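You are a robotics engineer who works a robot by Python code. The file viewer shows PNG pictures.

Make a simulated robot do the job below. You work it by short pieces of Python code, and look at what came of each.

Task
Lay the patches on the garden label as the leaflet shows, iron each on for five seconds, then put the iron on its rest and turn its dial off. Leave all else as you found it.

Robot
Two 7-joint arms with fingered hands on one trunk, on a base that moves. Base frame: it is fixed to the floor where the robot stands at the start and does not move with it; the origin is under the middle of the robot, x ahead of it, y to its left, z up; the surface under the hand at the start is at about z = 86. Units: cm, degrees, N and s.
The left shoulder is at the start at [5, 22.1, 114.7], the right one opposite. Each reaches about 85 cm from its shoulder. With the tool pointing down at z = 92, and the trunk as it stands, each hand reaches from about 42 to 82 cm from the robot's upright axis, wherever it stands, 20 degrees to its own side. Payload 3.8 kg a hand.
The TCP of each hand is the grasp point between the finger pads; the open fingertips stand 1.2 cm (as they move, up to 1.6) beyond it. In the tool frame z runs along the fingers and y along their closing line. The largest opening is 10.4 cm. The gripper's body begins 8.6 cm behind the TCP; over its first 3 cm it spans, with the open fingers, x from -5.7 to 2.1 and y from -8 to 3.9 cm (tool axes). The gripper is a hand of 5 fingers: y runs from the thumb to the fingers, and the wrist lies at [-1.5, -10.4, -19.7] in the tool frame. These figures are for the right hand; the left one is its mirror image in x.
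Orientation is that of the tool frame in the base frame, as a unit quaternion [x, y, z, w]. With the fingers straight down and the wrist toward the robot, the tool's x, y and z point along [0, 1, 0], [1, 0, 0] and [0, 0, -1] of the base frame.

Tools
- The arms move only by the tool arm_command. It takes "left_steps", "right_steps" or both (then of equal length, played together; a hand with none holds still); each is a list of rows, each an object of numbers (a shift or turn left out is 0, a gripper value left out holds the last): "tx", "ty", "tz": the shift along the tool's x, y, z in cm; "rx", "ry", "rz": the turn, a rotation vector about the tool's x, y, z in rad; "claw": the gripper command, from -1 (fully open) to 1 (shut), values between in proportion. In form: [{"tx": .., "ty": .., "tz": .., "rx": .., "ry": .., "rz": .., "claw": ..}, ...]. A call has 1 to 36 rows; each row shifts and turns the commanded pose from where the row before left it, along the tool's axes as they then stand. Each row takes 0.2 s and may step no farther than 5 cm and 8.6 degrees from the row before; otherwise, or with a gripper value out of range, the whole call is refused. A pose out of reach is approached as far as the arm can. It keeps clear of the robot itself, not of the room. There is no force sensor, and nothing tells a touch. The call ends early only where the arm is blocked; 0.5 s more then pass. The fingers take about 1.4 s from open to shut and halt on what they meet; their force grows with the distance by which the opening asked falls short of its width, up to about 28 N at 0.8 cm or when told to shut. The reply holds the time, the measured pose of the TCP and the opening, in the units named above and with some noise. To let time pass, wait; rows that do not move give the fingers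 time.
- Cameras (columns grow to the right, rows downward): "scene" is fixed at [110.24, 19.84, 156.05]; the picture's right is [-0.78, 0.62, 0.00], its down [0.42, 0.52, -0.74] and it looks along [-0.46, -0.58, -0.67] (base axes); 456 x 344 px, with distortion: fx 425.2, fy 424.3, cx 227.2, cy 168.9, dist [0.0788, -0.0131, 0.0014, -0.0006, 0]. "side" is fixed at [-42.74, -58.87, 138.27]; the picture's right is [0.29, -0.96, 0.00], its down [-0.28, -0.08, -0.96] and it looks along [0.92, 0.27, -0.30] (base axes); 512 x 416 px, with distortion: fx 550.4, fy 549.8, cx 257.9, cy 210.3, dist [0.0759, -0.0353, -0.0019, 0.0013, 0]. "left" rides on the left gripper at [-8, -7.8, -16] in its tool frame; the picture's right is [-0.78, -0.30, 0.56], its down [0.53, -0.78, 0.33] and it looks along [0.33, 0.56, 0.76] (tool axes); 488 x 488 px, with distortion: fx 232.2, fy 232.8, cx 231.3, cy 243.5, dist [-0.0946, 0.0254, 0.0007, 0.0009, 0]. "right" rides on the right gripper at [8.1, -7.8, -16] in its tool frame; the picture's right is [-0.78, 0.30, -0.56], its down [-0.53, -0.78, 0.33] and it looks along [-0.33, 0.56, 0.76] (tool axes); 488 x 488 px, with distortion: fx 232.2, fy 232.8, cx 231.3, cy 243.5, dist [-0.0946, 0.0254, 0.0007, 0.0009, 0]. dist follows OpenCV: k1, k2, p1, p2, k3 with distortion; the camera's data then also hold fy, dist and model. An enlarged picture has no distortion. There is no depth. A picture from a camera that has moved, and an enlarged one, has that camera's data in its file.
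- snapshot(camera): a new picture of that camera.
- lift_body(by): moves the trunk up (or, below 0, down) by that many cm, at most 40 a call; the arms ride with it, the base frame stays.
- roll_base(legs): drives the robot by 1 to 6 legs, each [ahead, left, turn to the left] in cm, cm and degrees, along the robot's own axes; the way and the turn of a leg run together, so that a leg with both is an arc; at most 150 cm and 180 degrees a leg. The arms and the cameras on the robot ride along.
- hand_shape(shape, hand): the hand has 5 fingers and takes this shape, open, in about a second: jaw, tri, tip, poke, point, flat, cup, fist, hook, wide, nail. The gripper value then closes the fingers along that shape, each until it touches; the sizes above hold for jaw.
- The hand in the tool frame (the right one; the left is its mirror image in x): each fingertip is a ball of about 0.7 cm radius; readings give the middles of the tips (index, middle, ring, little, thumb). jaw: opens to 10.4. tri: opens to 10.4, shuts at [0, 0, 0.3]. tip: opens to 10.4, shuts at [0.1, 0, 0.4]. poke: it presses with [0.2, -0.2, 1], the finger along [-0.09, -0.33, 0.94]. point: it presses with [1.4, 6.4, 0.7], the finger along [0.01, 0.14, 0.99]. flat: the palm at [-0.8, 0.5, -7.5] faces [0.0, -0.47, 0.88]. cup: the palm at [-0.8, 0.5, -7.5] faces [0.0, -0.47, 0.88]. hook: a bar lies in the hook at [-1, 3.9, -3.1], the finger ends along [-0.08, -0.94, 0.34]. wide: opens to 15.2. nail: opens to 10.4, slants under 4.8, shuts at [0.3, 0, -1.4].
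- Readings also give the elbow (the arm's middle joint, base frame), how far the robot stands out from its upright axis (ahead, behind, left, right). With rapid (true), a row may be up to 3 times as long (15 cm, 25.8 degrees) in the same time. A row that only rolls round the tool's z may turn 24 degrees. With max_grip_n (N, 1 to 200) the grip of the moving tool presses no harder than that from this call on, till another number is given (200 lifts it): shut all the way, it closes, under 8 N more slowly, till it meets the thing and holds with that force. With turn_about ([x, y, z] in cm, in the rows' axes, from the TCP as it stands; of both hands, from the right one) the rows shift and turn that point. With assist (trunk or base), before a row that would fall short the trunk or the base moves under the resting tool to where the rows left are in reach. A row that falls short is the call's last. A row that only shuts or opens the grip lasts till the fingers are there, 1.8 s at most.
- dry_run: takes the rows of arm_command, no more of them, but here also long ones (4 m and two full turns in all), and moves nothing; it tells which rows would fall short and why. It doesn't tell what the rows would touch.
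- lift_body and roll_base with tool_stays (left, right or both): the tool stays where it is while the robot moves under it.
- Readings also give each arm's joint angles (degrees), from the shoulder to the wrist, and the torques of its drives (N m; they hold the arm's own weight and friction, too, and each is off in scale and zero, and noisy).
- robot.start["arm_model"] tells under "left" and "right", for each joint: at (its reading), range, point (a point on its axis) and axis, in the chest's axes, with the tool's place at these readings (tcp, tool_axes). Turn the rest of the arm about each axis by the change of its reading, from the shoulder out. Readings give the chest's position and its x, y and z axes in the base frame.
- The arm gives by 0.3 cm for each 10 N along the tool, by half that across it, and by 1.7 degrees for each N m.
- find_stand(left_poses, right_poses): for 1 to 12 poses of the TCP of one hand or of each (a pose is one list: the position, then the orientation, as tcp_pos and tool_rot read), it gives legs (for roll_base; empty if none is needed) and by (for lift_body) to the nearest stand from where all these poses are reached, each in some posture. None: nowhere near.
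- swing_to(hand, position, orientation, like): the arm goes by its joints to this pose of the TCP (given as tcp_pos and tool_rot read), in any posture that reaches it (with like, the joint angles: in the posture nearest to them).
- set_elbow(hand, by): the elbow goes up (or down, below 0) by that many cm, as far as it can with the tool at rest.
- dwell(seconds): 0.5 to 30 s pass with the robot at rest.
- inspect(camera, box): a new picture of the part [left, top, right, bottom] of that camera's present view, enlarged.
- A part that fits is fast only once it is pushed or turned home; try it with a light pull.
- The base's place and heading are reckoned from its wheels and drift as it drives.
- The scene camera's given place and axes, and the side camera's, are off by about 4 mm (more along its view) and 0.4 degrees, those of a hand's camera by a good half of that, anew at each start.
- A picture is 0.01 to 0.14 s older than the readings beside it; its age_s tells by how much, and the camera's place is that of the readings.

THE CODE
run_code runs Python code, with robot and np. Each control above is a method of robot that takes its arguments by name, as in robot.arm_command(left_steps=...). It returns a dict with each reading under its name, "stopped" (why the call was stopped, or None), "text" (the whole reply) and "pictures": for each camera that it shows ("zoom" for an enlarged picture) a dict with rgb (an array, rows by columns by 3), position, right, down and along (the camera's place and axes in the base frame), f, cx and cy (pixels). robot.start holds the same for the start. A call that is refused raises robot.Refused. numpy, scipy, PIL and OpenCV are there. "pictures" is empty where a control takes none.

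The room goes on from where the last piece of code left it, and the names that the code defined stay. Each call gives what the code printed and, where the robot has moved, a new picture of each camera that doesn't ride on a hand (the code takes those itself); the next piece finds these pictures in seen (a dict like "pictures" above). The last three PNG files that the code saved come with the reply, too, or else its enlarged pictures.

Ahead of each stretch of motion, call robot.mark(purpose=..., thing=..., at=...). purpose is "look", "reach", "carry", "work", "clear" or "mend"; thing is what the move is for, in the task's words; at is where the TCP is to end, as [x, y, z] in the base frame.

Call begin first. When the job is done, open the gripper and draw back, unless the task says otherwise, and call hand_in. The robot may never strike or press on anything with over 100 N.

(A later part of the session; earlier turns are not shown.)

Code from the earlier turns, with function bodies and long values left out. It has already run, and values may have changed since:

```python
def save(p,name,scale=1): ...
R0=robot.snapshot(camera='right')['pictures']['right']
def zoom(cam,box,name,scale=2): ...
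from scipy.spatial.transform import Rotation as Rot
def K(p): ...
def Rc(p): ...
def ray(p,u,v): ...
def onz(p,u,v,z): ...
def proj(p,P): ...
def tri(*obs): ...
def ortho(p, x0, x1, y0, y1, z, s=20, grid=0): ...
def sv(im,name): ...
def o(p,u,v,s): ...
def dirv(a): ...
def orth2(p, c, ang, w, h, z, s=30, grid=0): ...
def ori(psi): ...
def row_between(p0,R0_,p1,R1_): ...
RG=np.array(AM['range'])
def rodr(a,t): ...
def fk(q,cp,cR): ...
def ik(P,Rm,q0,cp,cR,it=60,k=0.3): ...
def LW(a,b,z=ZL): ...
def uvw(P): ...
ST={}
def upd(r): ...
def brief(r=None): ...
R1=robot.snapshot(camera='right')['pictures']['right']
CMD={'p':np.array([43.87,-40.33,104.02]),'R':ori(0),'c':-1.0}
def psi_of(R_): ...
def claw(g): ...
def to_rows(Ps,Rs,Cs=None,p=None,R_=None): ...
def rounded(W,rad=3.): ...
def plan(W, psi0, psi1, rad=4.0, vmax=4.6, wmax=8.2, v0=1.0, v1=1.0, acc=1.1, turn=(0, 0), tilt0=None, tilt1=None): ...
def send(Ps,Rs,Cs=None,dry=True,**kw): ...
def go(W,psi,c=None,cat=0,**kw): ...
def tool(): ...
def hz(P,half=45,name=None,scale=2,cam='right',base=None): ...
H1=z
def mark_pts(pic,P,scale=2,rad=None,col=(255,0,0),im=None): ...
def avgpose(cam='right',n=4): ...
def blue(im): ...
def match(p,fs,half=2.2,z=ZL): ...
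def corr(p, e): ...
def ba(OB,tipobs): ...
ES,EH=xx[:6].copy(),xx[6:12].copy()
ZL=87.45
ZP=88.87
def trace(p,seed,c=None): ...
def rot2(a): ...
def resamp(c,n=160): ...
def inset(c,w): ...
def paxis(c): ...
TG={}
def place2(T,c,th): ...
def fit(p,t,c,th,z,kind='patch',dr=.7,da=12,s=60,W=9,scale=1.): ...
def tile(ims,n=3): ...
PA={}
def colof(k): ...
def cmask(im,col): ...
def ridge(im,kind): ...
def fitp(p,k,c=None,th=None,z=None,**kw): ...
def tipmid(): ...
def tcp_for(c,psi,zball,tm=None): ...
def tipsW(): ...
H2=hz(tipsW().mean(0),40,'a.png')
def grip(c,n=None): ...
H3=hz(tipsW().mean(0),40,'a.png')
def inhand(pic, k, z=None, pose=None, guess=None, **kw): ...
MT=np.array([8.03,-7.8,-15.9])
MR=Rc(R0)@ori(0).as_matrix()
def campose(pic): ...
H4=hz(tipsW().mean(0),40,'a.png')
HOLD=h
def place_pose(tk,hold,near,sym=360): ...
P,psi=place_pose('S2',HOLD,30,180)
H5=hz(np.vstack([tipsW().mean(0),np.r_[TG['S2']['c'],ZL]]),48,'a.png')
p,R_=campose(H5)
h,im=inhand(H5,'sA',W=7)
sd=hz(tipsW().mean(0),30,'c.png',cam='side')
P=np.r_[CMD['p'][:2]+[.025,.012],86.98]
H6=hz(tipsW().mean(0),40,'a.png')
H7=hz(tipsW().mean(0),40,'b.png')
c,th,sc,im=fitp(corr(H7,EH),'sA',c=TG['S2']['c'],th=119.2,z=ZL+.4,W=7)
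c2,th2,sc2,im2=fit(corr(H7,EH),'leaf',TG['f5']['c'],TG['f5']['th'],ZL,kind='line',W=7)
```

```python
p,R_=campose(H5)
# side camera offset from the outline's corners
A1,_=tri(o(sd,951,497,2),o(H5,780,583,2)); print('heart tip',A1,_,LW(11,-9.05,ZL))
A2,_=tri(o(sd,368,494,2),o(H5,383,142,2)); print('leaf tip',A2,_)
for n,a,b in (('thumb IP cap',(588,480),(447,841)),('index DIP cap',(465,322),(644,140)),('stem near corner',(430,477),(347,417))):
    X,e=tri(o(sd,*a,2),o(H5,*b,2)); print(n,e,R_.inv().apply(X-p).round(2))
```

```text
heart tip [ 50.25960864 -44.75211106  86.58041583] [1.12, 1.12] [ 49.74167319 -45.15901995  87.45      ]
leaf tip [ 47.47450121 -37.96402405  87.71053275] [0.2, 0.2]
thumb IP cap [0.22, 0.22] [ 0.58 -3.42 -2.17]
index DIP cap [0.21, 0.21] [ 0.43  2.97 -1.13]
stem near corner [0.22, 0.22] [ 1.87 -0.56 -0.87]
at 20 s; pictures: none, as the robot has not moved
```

```python
TM=np.array([0.24,-0.08,0.])     # middle between the nails, tool axes
def grasp_xy(k,psi,off=(0,0),c=None):
    P=PA[k]; c=P['c'] if c is None else c
    g=np.array(c)+rot2(P['th']-90)@np.array(off,float)
    return g-ori(psi).apply(TM)[:2]
def zgrasp(k): return PA[k]['z']-ZP+87.92
def nearest(a,near,sym): return near+((a-near+sym/2)%sym-sym/2)
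CUR={}
def reach(k,psi,gap,name,off=(0,0),hover=3.0,ztop=92.0,tilt0=None):
    xy=grasp_xy(k,psi,off); zg=zgrasp(k)
    CUR.clear(); CUR.update(k=k,rel=psi-PA[k]['th'],off=off,gap=gap,name=name)
    robot.mark(purpose='reach',thing=name,at=[float(xy[0]),float(xy[1]),float(zg)])
    p=CMD['p']; d=np.r_[xy-p[:2],0]; d/=np.linalg.norm(d)
    W=[np.r_[p[:2],p[2]+3.2],np.r_[p[:2],ztop+.5]+d*4,np.r_[xy,ztop+1]-d*2,np.r_[xy,zg+hover]]
    go(W,psi,c=claw(gap),cat=3,rad=4,turn=(2.0,0),v0=.7,tilt0=tilt0); brief()
    return look_patch()
def look_patch(**kw):
    k=CUR['k']; P=PA[k]
    H=hz(np.r_[P['c'],P['z']],46,'a.png'); p,R_=campose(H)
    c,th,sc,im=fitp(corr(H,EH),k,W=7,**kw); sv(im,'b.png')
    # the patch as seen from the hand, put into the commanded frame
    ct=R_.inv().apply(np.r_[c,P['z']]-p); cw=CMD['p']+CMD['R'].apply(ct)
    print(k,'seen',c.round(2),'cmd frame',cw.round(2),'was',P['c'].round(2),'th %.1f'%th,'score %.3f'%sc,'cam-cmd',(p-CMD['p']).round(2))
    CUR.update(c=(cw[:2]+c)/2,th=th,H=H); return sc
def take(dz=0.):
    k=CUR['k']; P=PA[k]; P['c']=CUR['c']; P['th']=CUR['th']; psi=P['th']+CUR['rel']
    xy=grasp_xy(k,psi,CUR['off']); G=np.r_[xy,zgrasp(k)+dz]
    go([G+[0,0,1.5],G],psi,v0=.8,v1=.4,acc=.5); print('down',ST['right_tcp_pos'],np.array(ST['right_fingertips'])[[0,4]].tolist())
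    grip(1,5); print('gap',ST['right_finger_gap'],np.array(ST['right_fingertips'])[[0,4]].tolist())
    H=hz(np.r_[P['c'],P['z']],42,'a.png'); p,R_=campose(H)
    ct=R_.inv().apply(np.r_[P['c'],P['z']]-CMD['p']); ct[2]=-.9-(P['z']-ZP+87.92-zgrasp(k))+dz
    h,im=inhand(H,k,guess=dict(c=ct,a=-CUR['rel']),W=7); CUR.update(hold=h,Hg=H,img=im); sv(im,'b.png')
    print('in hand',h['c'].round(2),'a %.1f'%h['a'],'score %.3f'%h['sc'],'expected',ct.round(2),round(-CUR['rel'],1))
    return h
def carry(tk,near,sym,hover=2.0,ztop=92.0,tilt=None,half=48):
    k=CUR['k']; h=CUR['hold']; P,psi=place_pose(tk,h,near,sym); CUR.update(tk=tk,tilt=tilt)
    if tilt is not None: P=np.r_[TG[tk]['c'],ZL+.4]-(ori(psi)*Rot.from_rotvec(tilt)).apply(h['c'])
    robot.mark(purpose='carry',thing=CUR['name'],at=[float(x) for x in P])
    p=CMD['p']; d=np.r_[P[:2]-p[:2],0]; d/=np.linalg.norm(d)
    up=[p+[0,0,.8],p+[0,0,1.6]]
    Ps,Rs=plan([up[-1],np.r_[p[:2],ztop],np.r_[P[:2],ztop]-d*1.5,P+[0,0,hover]],CMD['psi'],psi,rad=5,v0=1.2,turn=(1.,0),tilt1=tilt)
    send(up+Ps,[CMD['R']]*2+Rs); CMD['psi']=psi; brief(); print(np.array(ST['right_fingertips'])[[0,4]].tolist())
    return look_place(half)
def look_place(half=48):
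    k=CUR['k']; tk=CUR['tk']; T=TG[tk]
    H=hz(np.vstack([tipsW().mean(0),np.r_[T['c'],ZL]]),half,'a.png'); p,R_=campose(H)
    h,im=inhand(H,k,guess=CUR['hold'],W=7)
    c,th,sc,im2=fit(corr(H,EH),T['t'],T['c'],T['th'],ZL,kind='line',W=7,dr=.4,da=3)
    sv(tile([CUR['img'],im,im2],3),'b.png')
    off=(c-T['c'])-(p-CMD['p'])[:2]
    print('in hand',h['c'].round(2),'a %.1f'%h['a'],'score %.3f'%h['sc'],'| at grasp',CUR['hold']['c'].round(2),'%.1f'%CUR['hold']['a'])
    print('outline',(c-T['c']).round(2),'dth %.1f'%(th-T['th']),'score %.3f'%sc,'cam-cmd',(p-CMD['p']).round(2),'-> off',off.round(2))
    CUR.update(hold2=h,offp=off,Hp=H)
def put(gap,w=.5,dz=0.,off=None):
    k=CUR['k']; tk=CUR['tk']; T=TG[tk]; a,b=CUR['hold'],CUR['hold2']
    h=dict(c=a['c']*(1-w)+b['c']*w,a=a['a']*(1-w)+b['a']*w)
    psi=nearest(T['th']-h['a'],CMD['psi'],30); tilt=CUR['tilt']; Rt=ori(psi)*Rot.from_rotvec(np.zeros(3) if tilt is None else tilt)
    off=CUR['offp'] if off is None else np.array(off)
    P=np.r_[T['c']+off,ZL+.4]-Rt.apply(h['c']); P[2]+=.03+dz
    go([P+[0,0,.8],P],psi,v0=.8,v1=.35,acc=.4,tilt0=tilt,tilt1=tilt); print('down',P.round(2),ST['right_tcp_pos'],np.array(ST['right_fingertips'])[[0,4]].tolist())
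    robot.mark(purpose='clear',thing=CUR['name'],at=[float(x) for x in P+[0,0,3]])
    grip(claw(gap)); print('gap',ST['right_finger_gap'],np.array(ST['right_fingertips'])[[0,4]].tolist())
    H=hz(np.r_[T['c'],ZL],52,'c.png'); p,R_=campose(H)
    c,th,sc,im=fitp(corr(H,EH),k,c=T['c'],th=T['th'],z=ZL+.4,W=7)
    print('LAID',k,tk,(c-T['c']).round(2),'dth %.1f'%(th-T['th']),'score %.3f'%sc,'cam-cmd',(p-CMD['p']).round(2))
    PA[k].update(c=c,th=th,z=ZL+.4,on=tk)
PA['sA'].update(c=TG['S2']['c'],th=119.2,z=ZL+.4,on='S2')
reach('lA',31.4,2.2,'long stem patch')
```

```text
t 23.3 stop None pos [0.6, -57.94, 90.91] psi 31.6 z [ 0.003 -0.002 -1.   ] gap 2.16 q [-50.4, 18.4, 72.8, 89.5, 90.2, -92.1, -97.3] elb [-18.88, -33.75, 114.05]
lA seen [  0.17 -58.  ] cmd frame [  0.24 -57.88  88.94] was [  0.35 -57.85] th -58.5 score 0.108 cam-cmd [-0.07 -0.12 -0.07]
at 23 s; pictures: scene, side, a.png, b.png
```

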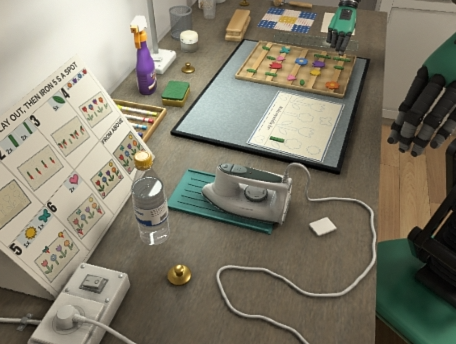

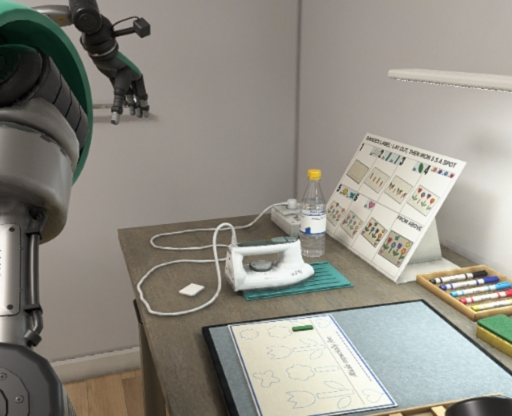

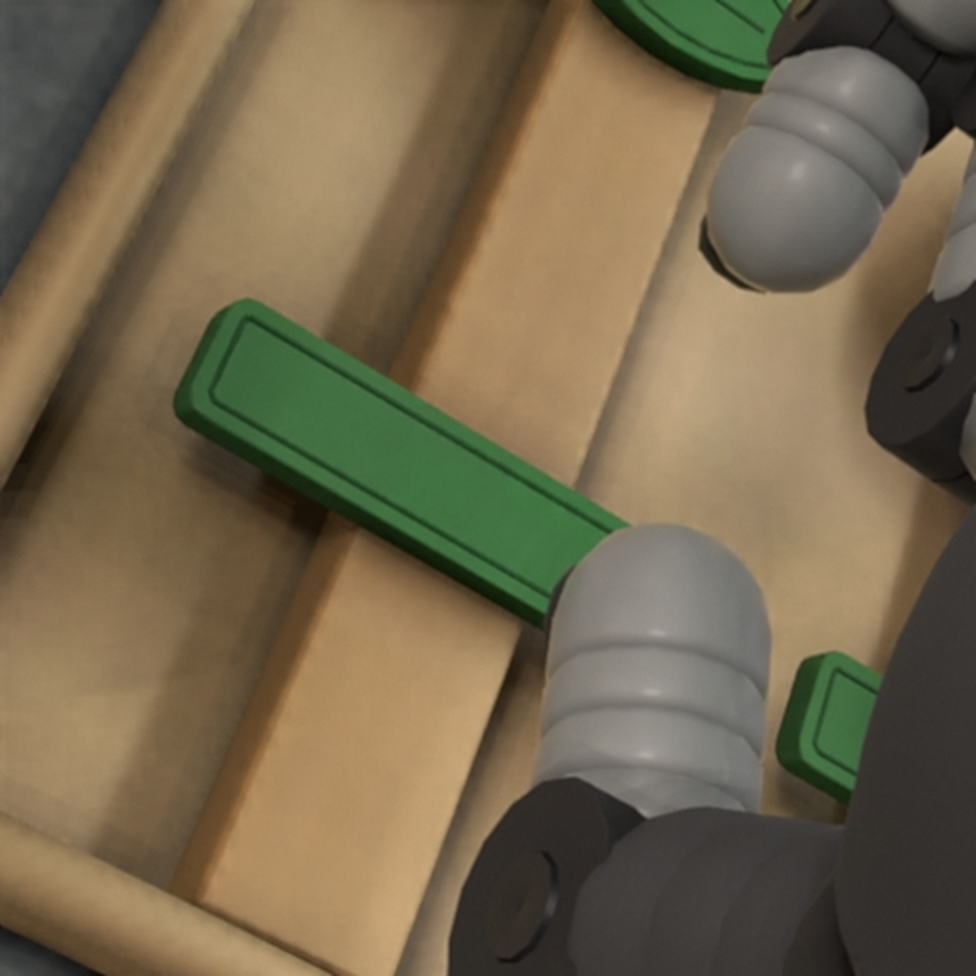

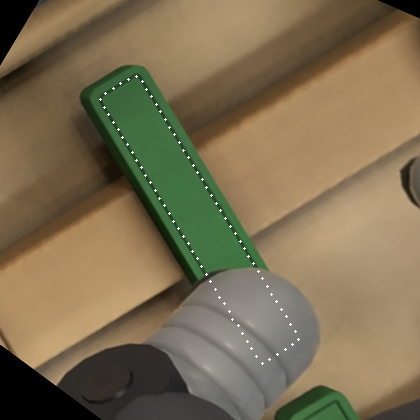

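```python
TM=np.array([0.15,-0.1,0.])
h=take()
assert .4<ST['right_finger_gap']<1.1 and abs(h['a']+90)<8
carry('L2',30,180,half=52)
```

```text
down [0.33, -58.03, 88.09] [[0.31, 1.83, -1.45], [0.18, -1.87, -1.4]]
gap 0.64 [[0.46, 0.95, -1.41], [0.36, -1.26, -1.43]]
in hand [ 0.23 -0.08 -0.9 ] a -90.9 score 0.108 expected [ 0.15 -0.1  -0.9 ] -90.0
t 29.6 stop None pos [39.93, -43.08, 88.92] psi 30.2 z [-0.003 -0.001 -1.   ] gap 0.55 q [-8.3, 34.5, 20.9, 93.5, 62.6, -70.3, -48.7] elb [0.6, -39.39, 107.64]
[[0.39, 0.8, -1.35], [0.36, -1.26, -1.43]]
in hand [ 0.43 -0.21 -0.9 ] a -85.7 score 0.114 | at grasp [ 0.23 -0.08 -0.9 ] -90.9
outline [-0.   -0.02] dth -0.0 score 0.074 cam-cmd [ 0.09 -0.12  0.03] -> off [-0.09  0.1 ]
at 30 s; pictures: scene, side, a.png, b.png
```

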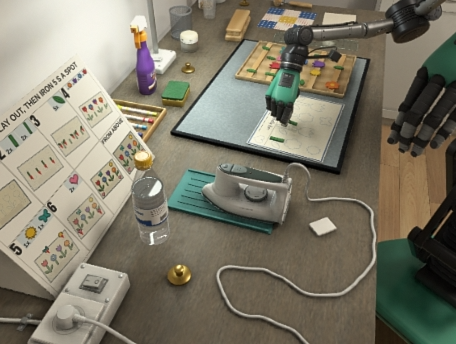

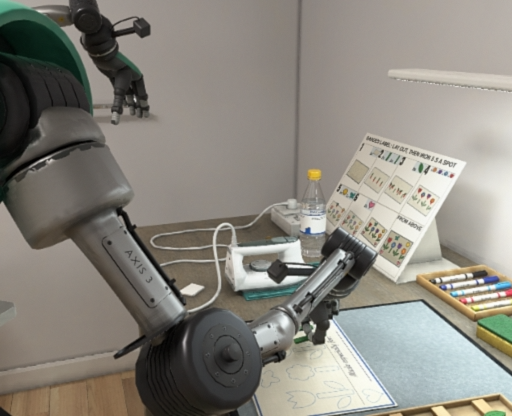

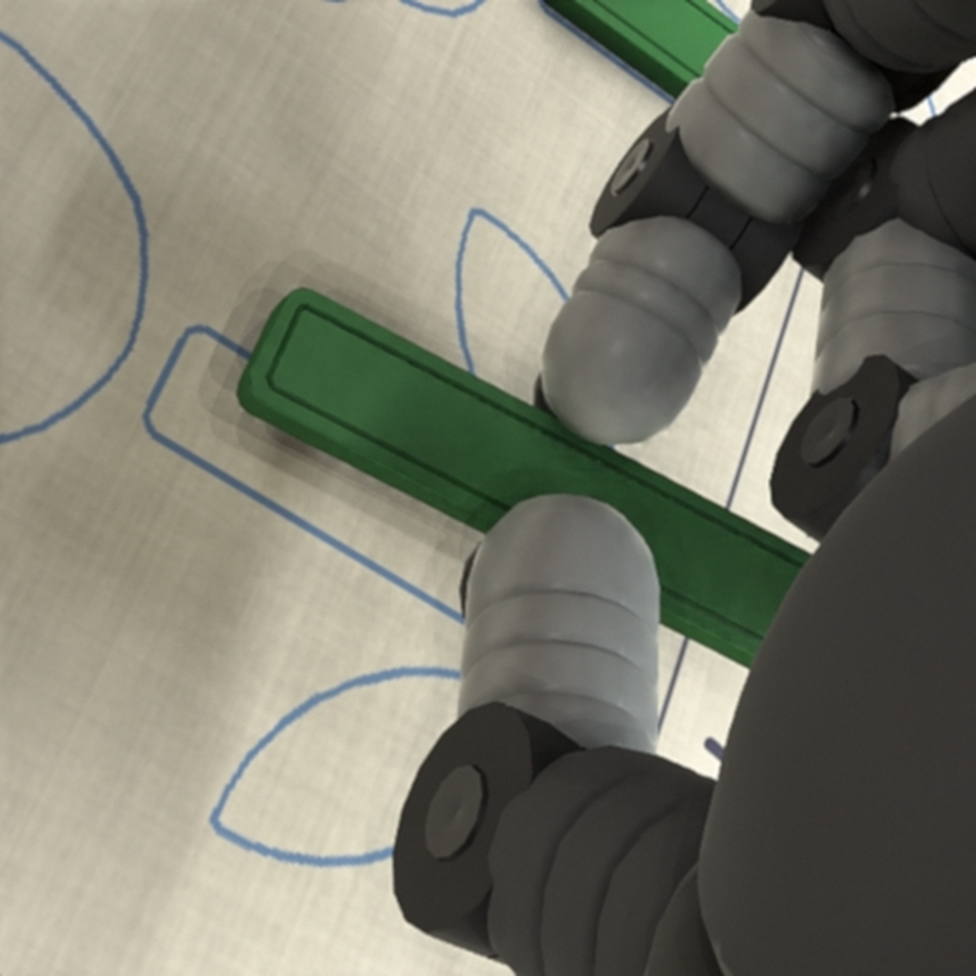

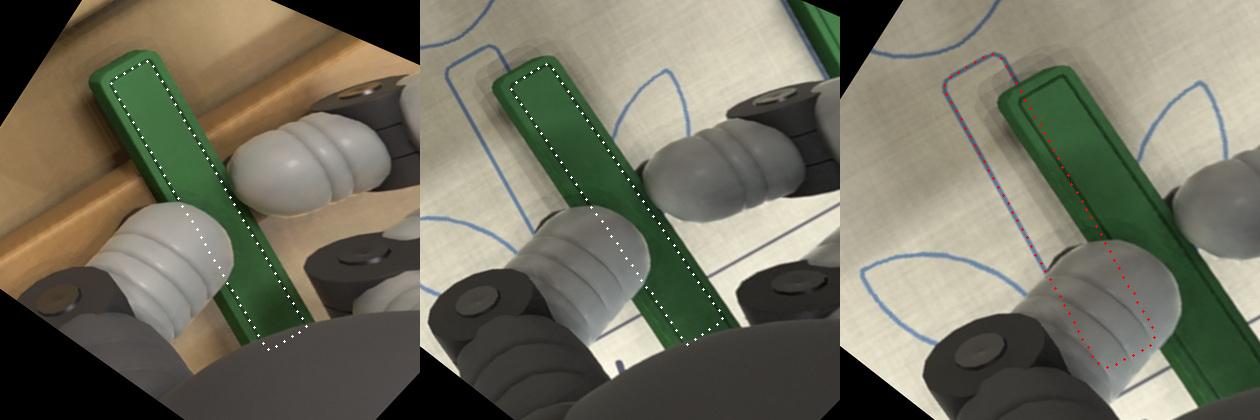

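```python
put(1.9,w=.15,off=CUR['offp']*.7)
reach('sB',31.4,2.2,'short stem patch')
```

```text
down [ 39.76 -43.07  86.98] [39.84, -43.16, 87.03] [[0.39, 0.8, -1.35], [0.36, -1.26, -1.43]]
gap 1.88 [[0.33, 1.76, -1.32], [0.31, -1.85, -1.48]]
LAID lA L2 [-0.03 -0.  ] dth 0.5 score 0.129 cam-cmd [ 0.08 -0.06  0.03]
t 34.3 stop None pos [25.18, -65.45, 90.91] psi 31.4 z [ 0.  0. -1.] gap 2.16 q [-15.6, 48.3, 46.1, 61.1, 81.3, -84.4, -85.3] elb [-1.46, -45.19, 113.77]
sB seen [ 25.14 -65.22] cmd frame [ 25.15 -65.1   88.9 ] was [ 25.14 -65.22] th -58.7 score 0.123 cam-cmd [-0.02 -0.12 -0.03]
at 34 s; pictures: scene, side, c.png, a.png, b.png
```

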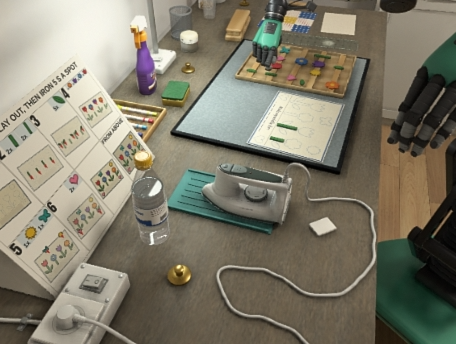

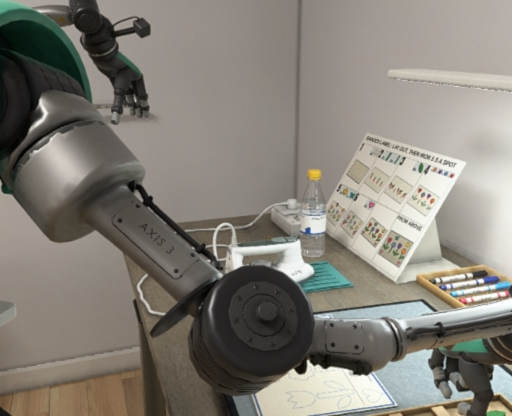

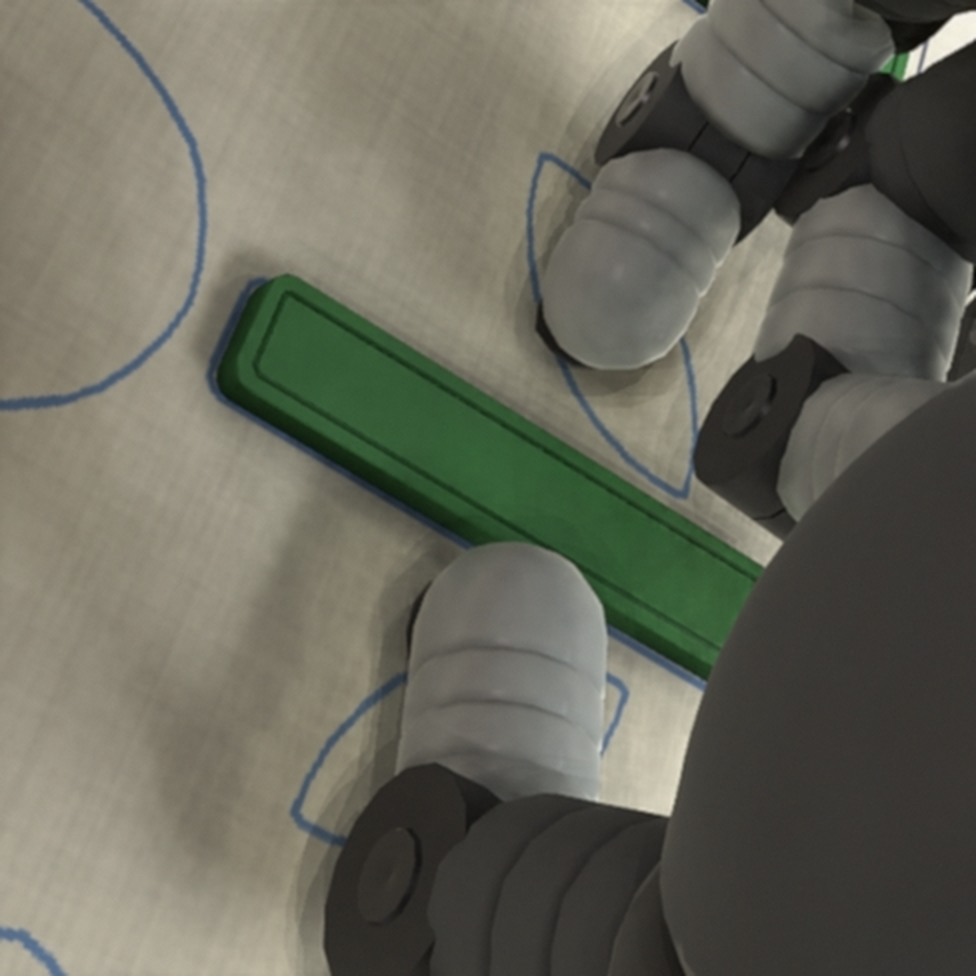

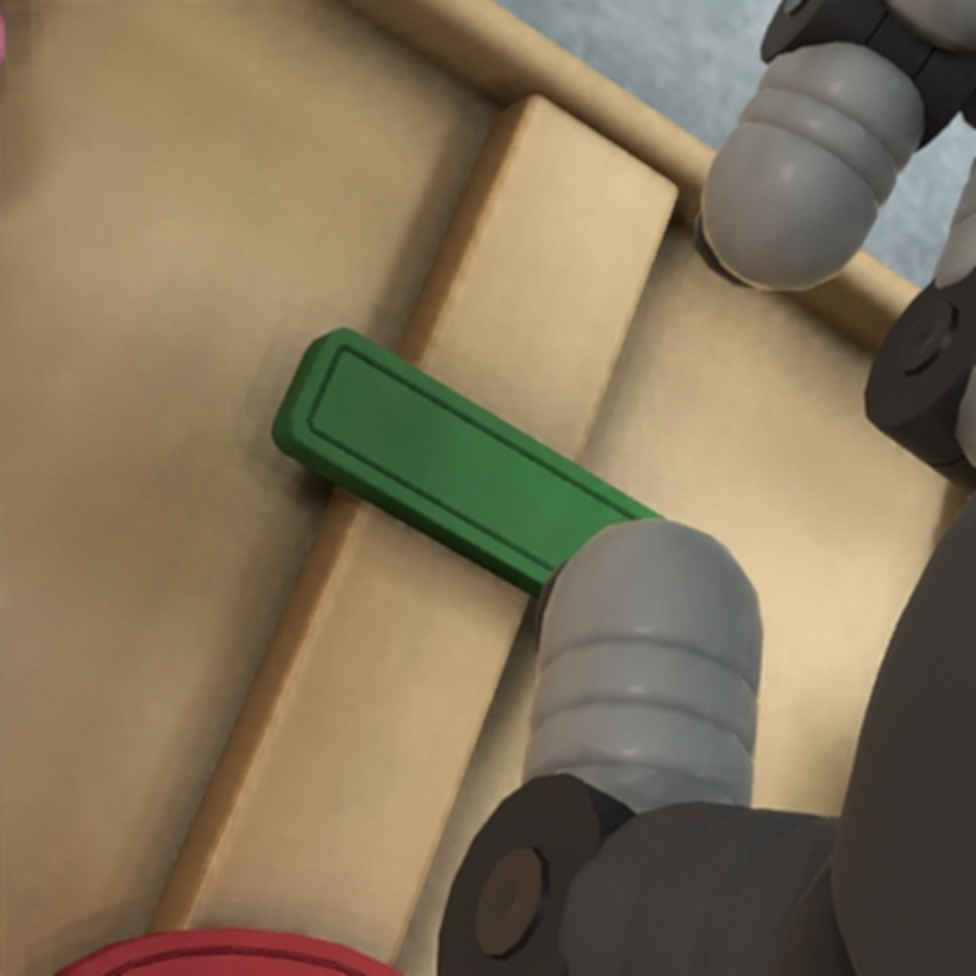

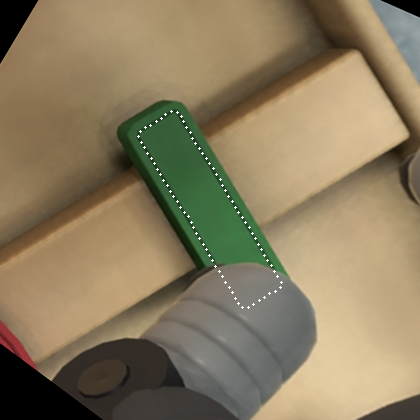

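```python
h=take(dz=.05)
assert .4<ST['right_finger_gap']<1.1 and abs(h['a']+90)<8
carry('S1',30,180)
```

```text
down [25.39, -65.24, 88.01] [[0.32, 1.87, -1.48], [0.25, -1.93, -1.55]]
gap 0.51 [[0.46, 0.74, -1.29], [0.36, -1.28, -1.55]]
in hand [ 0.25 -0.1  -0.85] a -89.2 score 0.111 expected [ 0.15 -0.1  -0.85] -90.1
t 39.5 stop None pos [34.79, -47.01, 89.08] psi 28.4 z [-0.003 -0.001 -1.   ] gap 0.5 q [-17.2, 32.8, 31.4, 96.4, 66.1, -72.2, -53.7] elb [-3.37, -39.42, 107.69]
[[0.31, 0.8, -1.26], [0.36, -1.28, -1.55]]
in hand [ 0.45 -0.26 -0.85] a -82.6 score 0.100 | at grasp [ 0.25 -0.1  -0.85] -89.2
outline [ 0.04 -0.06] dth 0.4 score 0.082 cam-cmd [-0.01 -0.04  0.06] -> off [ 0.04 -0.02]
at 40 s; pictures: scene, side, a.png, b.png
```

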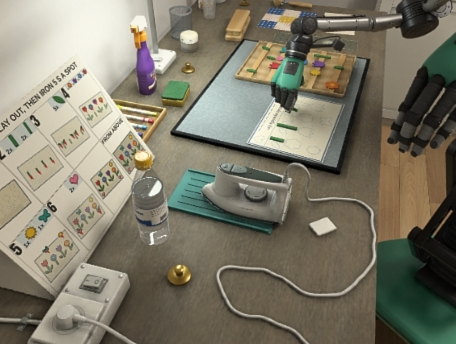

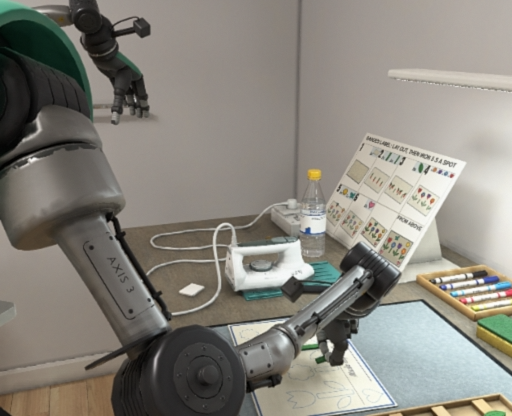

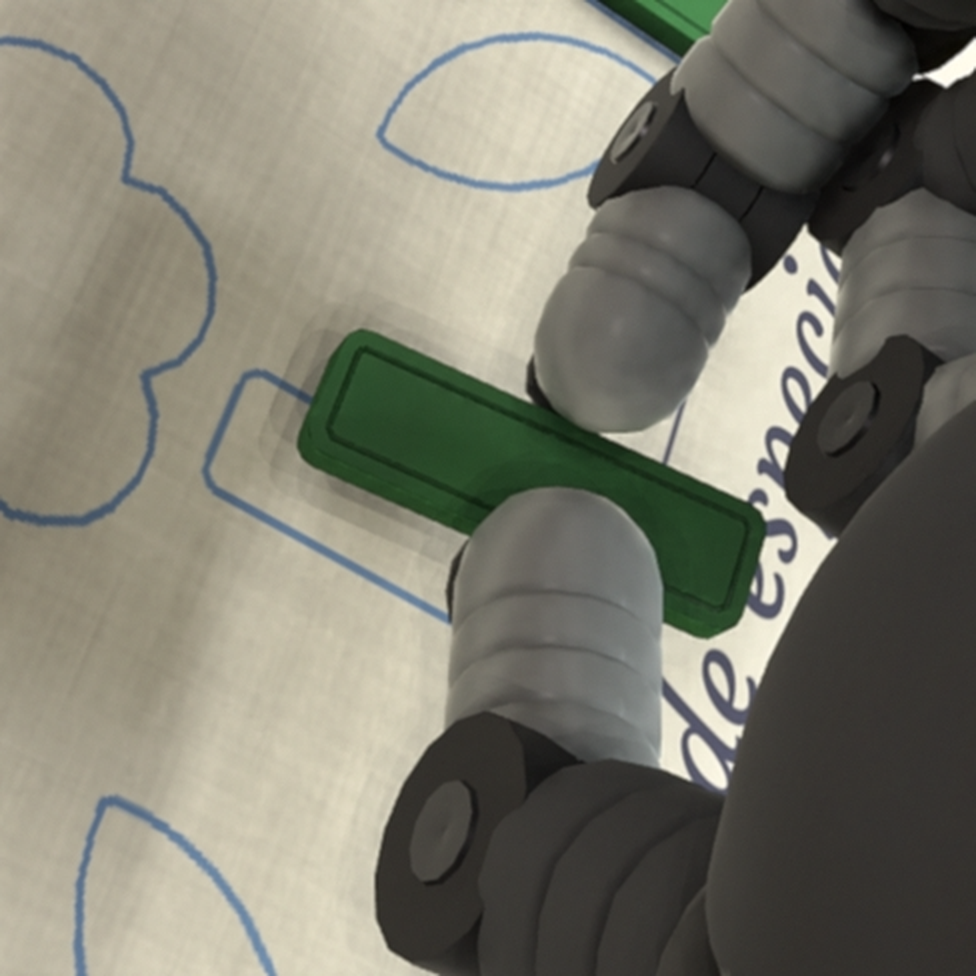

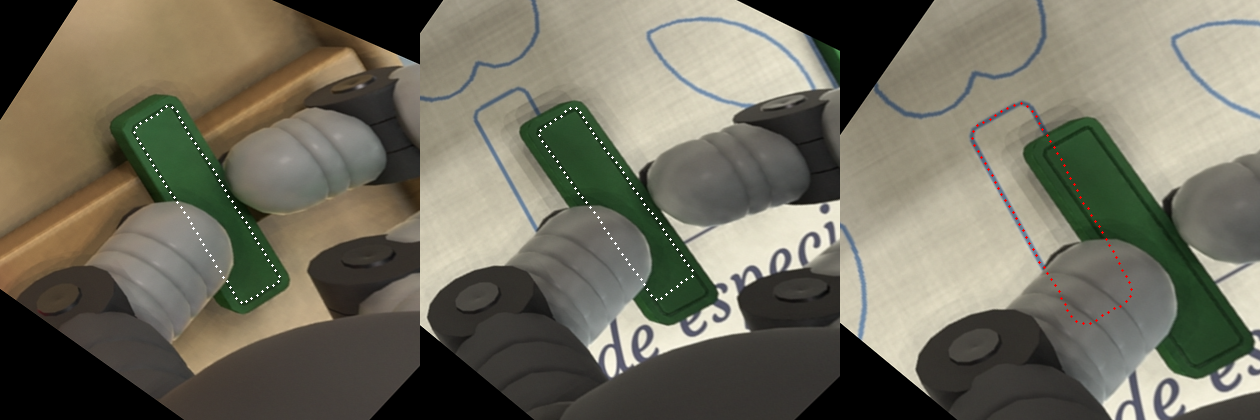

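```python
put(1.9,w=.15,dz=-.04,off=CUR['offp']*.7)
reach('lB',31.4,2.2,'long stem patch')
```

```text
down [ 34.75 -47.06  86.99] [34.76, -47.24, 87.19] [[0.31, 0.8, -1.26], [0.36, -1.28, -1.55]]
gap 1.93 [[0.33, 1.71, -1.3], [0.28, -1.74, -1.5]]
LAID sB S1 [-0.01 -0.24] dth -0.1 score 0.142 cam-cmd [-0.03 -0.17  0.07]
t 44.8 stop None pos [3.86, -63.34, 91.02] psi 31.1 z [ 0.001  0.006 -1.   ] gap 2.12 q [-43.7, 29.6, 72.2, 75.7, 87.7, -93.8, -98.1] elb [-14.7, -38.95, 113.53]
lB seen [  3.63 -63.3 ] cmd frame [  3.57 -63.4   88.85] was [  3.66 -63.29] th -58.5 score 0.103 cam-cmd [0.05 0.08 0.02]
at 45 s; pictures: scene, side, c.png, a.png, b.png
```

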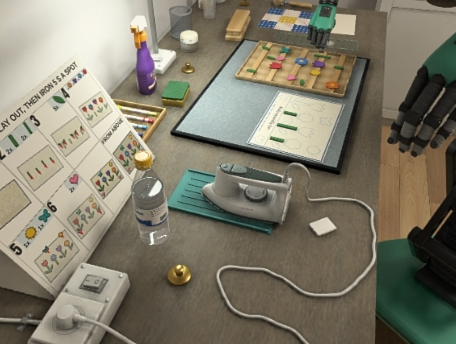

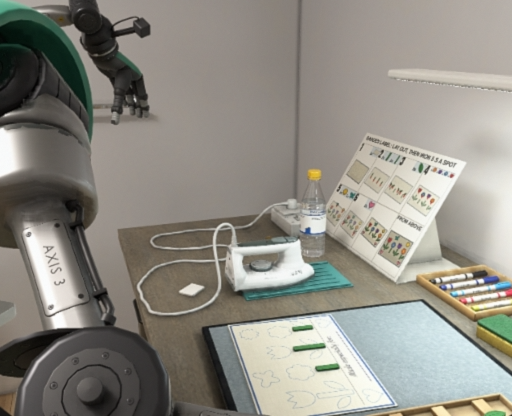

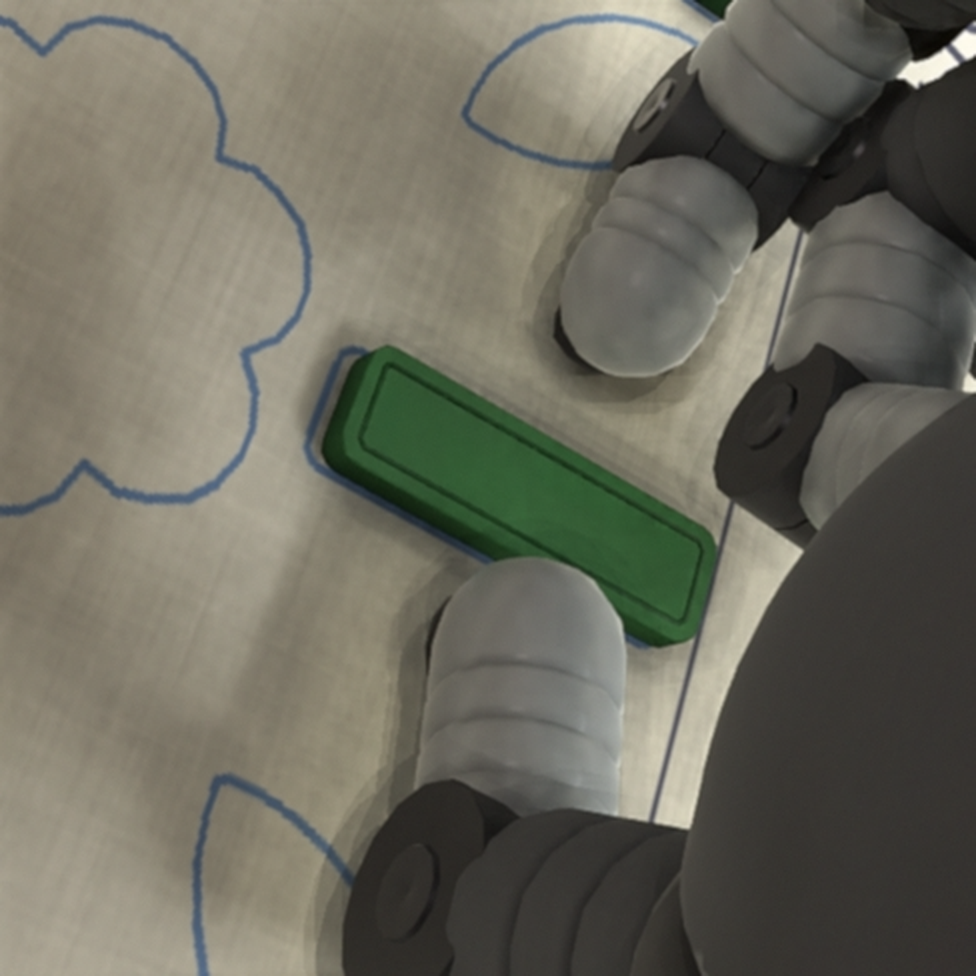

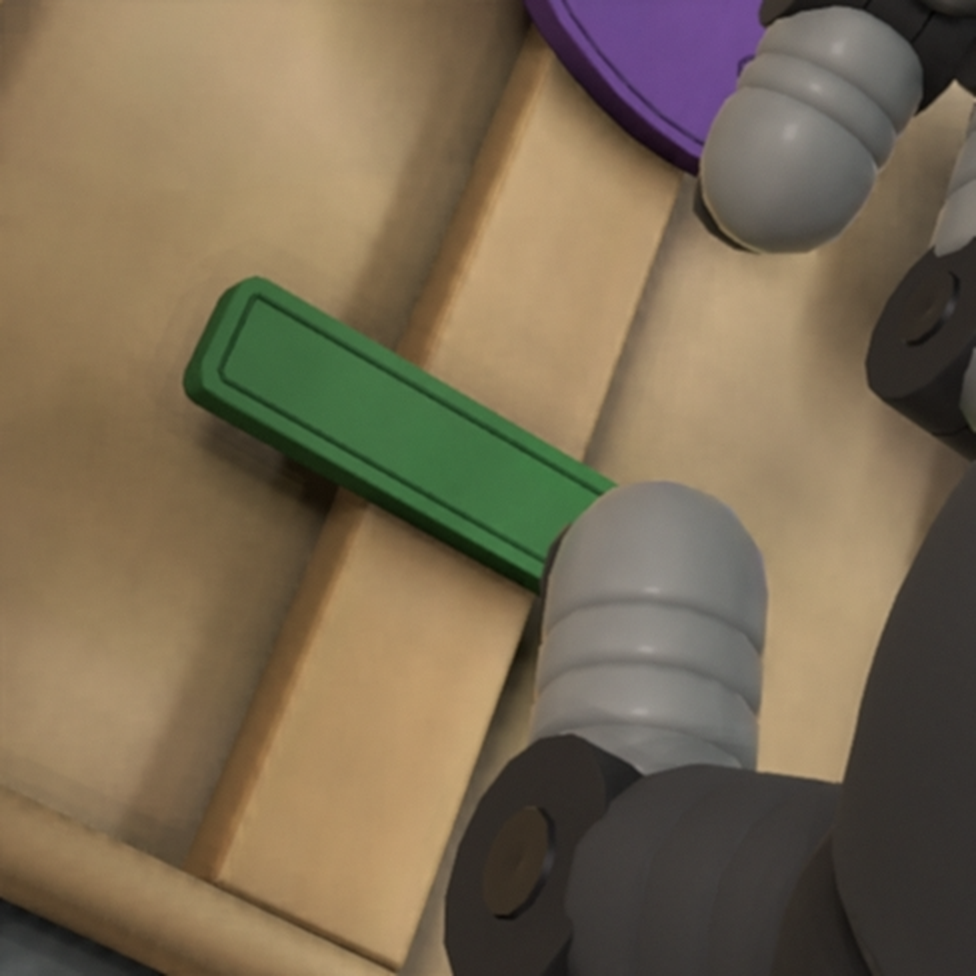

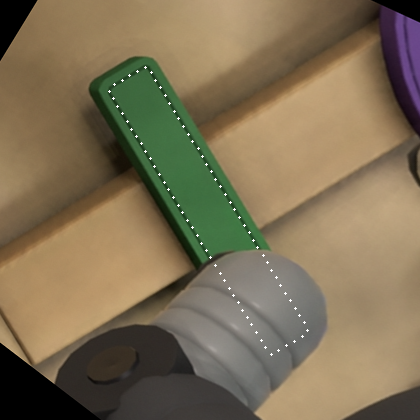

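```python
h=take(dz=-.05)
assert .4<ST['right_finger_gap']<1.1 and abs(h['a']+90)<8
carry('L1',30,180,half=52)
```

```text
down [3.76, -63.54, 87.94] [[0.29, 1.75, -1.4], [0.31, -1.84, -1.51]]
gap 0.82 [[0.43, 0.94, -1.33], [0.35, -1.31, -1.38]]
in hand [ 0.22 -0.05 -0.95] a -89.3 score 0.110 expected [ 0.15 -0.1  -0.95] -89.9
t 49.9 stop None pos [28.62, -49.5, 88.87] psi 28.8 z [ 0.002 -0.004 -1.   ] gap 0.56 q [-25.8, 29.2, 41.0, 99.3, 70.5, -75.0, -61.1] elb [-7.52, -38.04, 108.27]
[[0.44, 0.92, -1.35], [0.35, -1.31, -1.38]]
in hand [ 0.48 -0.25 -0.95] a -81.8 score 0.114 | at grasp [ 0.22 -0.05 -0.95] -89.3
outline [-0.07  0.04] dth -0.0 score 0.062 cam-cmd [0.03 0.01 0.09] -> off [-0.1   0.03]
at 50 s; pictures: scene, side, a.png, b.png
```

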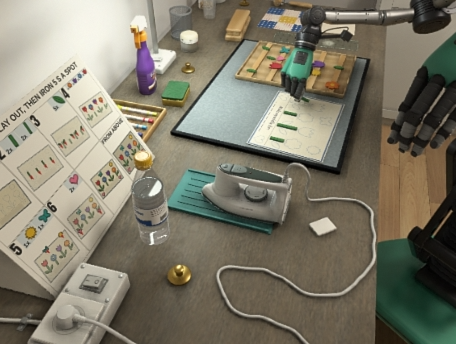

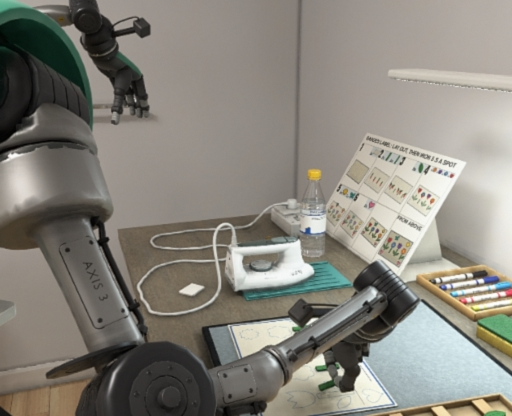

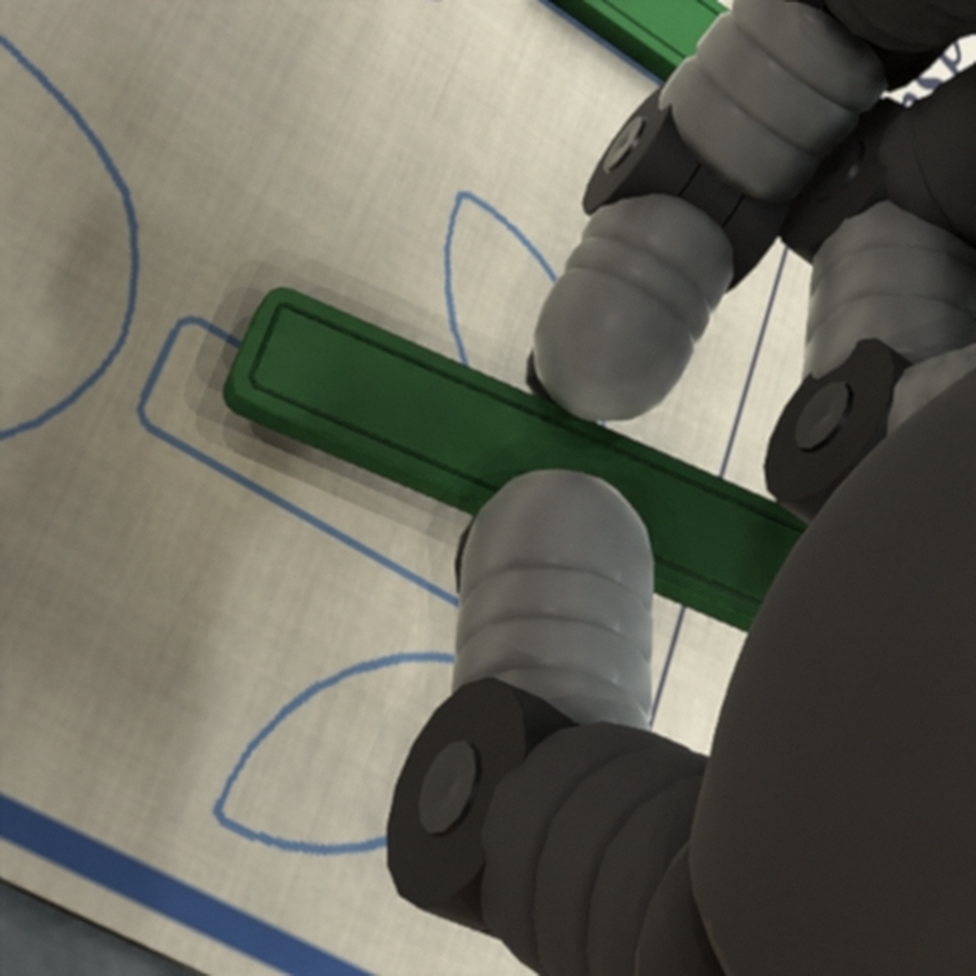

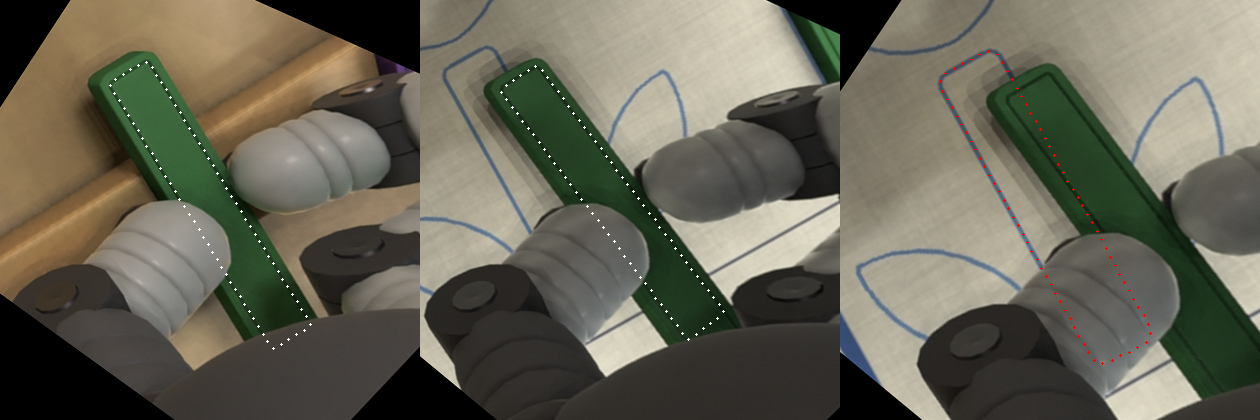

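```python
put(1.9,w=.2,dz=.03,off=CUR['offp']*.7)
def chest(l):
    t=l/16; cp=np.array([1.07,.08,115.18])*(1-t)+np.array([-2.63,-.03,131.43])*t
    return cp,Rot.from_euler('y',8.11*(1-t)+.87*t,degrees=True).as_matrix()
print(ST['chest position'],ST['trunk travel left (down, up)'])
q0=np.array(ST['right_joint angles'])
for k in ('fB','fC','fD','fE'):
    P=PA[k]; print(k,P['c'].round(1),P['th'])
    for psi in (P['th']+90,P['th']-90):
        out=[]
        for l in (16,12,8,4,0):
            q=q0.copy()
            for x in np.linspace(0,1,8)[1:]:
                q,e,pp=ik(CMD['p']*(1-x)+x*np.r_[P['c'],zgrasp(k)],ori(29*(1-x)+psi*x).as_matrix(),q,*chest(l),it=25)
            out.append((l,round(float(e),1),int(q[3]),int(min((q-RG[:,0]).min(),(RG[:,1]-q).min()))))
        print('  ',psi,out)
```

```text
down [ 28.61 -49.38  86.96] [28.66, -49.46, 87.05] [[0.44, 0.92, -1.35], [0.35, -1.31, -1.38]]
gap 2.02 [[0.38, 1.7, -1.35], [0.3, -1.87, -1.48]]
LAID lB L1 [ 0.17 -0.02] dth 0.1 score 0.135 cam-cmd [0.15 0.03 0.12]
[-2.54, -0.03, 131.54] [-38.5, 7.1]
fB [ 28.6 -70.6] -58.7
   31.299999999999997 [(16, 4.1, 2, 0), (12, 0.0, 31, 29), (8, 0.0, 43, 31), (4, 0.0, 50, 29), (0, 0.0, 54, 25)]
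   -148.7 [(16, 0.0, 44, 28), (12, 0.0, 55, 25), (8, 0.0, 64, 23), (4, 0.0, 70, 19), (0, 0.0, 74, 8)]
fC [ 14.6 -79.3] -76
   14 [(16, 7.4, 2, 0), (12, 3.9, 13, 11), (8, 1.2, 4, 2), (4, 0.0, 15, 13), (0, 0.0, 27, 21)]
   -166 [(16, 0.9, 12, 10), (12, 0.0, 35, 26), (8, 0.0, 46, 23), (4, 0.0, 53, 19), (0, 0.0, 58, 1)]
fD [ 19.9 -56.7] -135
   -45 [(16, 0.0, 114, 24), (12, 0.0, 120, 23), (8, 0.0, 125, 18), (4, 0.0, 130, 13), (0, 0.0, 133, 10)]
   -225 [(16, 0.0, 67, 18), (12, 0.0, 75, 18), (8, 0.0, 82, 18), (4, 0.0, 87, 18), (0, 0.0, 90, 17)]
fE [ 16.8 -74.2] -68
   22 [(16, 1.7, 2, 0), (12, 0.0, 32, 30), (8, 0.0, 42, 27), (4, 0.0, 49, 24), (0, 0.0, 53, 20)]
   -158 [(16, 0.0, 52, 29), (12, 0.0, 61, 26), (8, 0.0, 68, 25), (4, 0.0, 74, 22), (0, 2.2, 78, 0)]
at 52 s; pictures: scene, side, c.png
```

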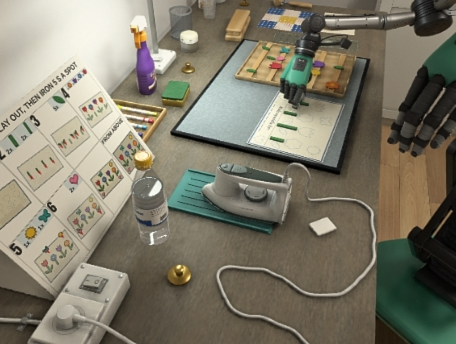

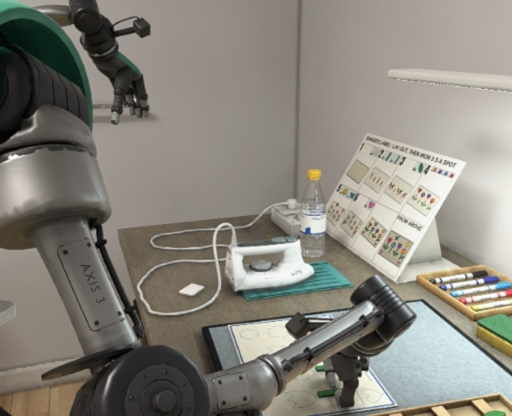

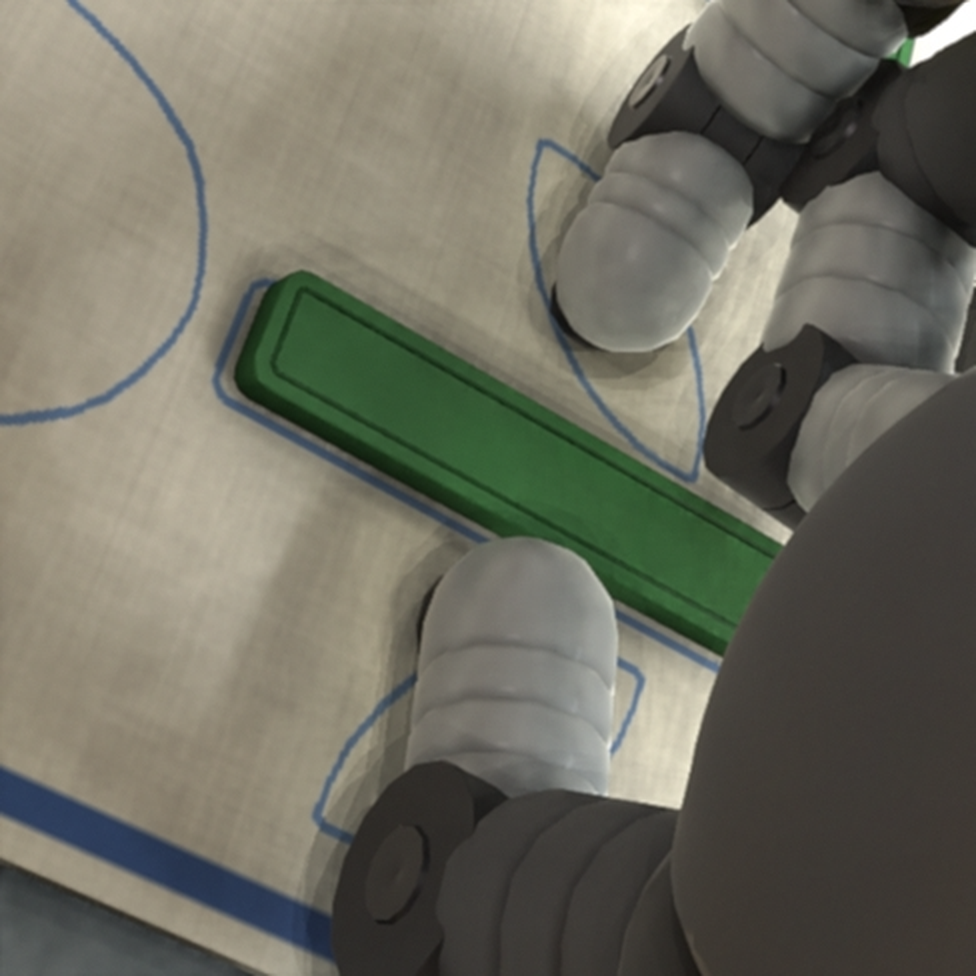

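```python
k='fA'; psi=31.4; xy=grasp_xy(k,psi); zg=zgrasp(k)
CUR.clear(); CUR.update(k=k,rel=psi-PA[k]['th'],off=(0,0),gap=2.6,name='leaf patch')
robot.mark(purpose='reach',thing='leaf patch',at=[float(xy[0]),float(xy[1]),float(zg)])
p=CMD['p']
go([p+[0,0,4.5],np.r_[xy,zg+8]],psi,c=claw(2.6),cat=3,rad=4,v0=.7); brief()
before=np.array(ST['right_tcp_pos'])
r=upd(robot.lift_body(by=-5)); brief(); print(r['chest position'],r['left_tcp_pos'])
CMD['p']=CMD['p']+[0,0,-5]
look_patch(); print(np.array(ST['right_tcp_pos'])-CMD['p'])
```

```text
t 54.6 stop None pos [5.38, -55.03, 96.02] psi 31.4 z [ 0.003 -0.002 -1.   ] gap 2.61 q [-49.7, 16.5, 74.4, 104.2, 90.2, -93.9, -84.3] elb [-19.13, -33.27, 113.59]
t 55.8 stop None pos [5.48, -54.95, 91.07] psi 31.4 z [ 0.003 -0.002 -1.   ] gap 2.61 q [-46.7, 15.4, 76.3, 104.5, 89.0, -96.5, -84.7] elb [-17.89, -32.57, 107.7]
[-1.84, -0.06, 126.35] [60.56, -0.04, 117.77]
fA seen [  5.19 -54.89] cmd frame [  5.17 -54.85  88.81] was [  5.29 -54.84] th -58.2 score 0.122 cam-cmd [ 0.01 -0.04  0.06]
[ 0.03147251 -0.03767747  0.15      ]
at 56 s; pictures: scene, side, a.png, b.png
```

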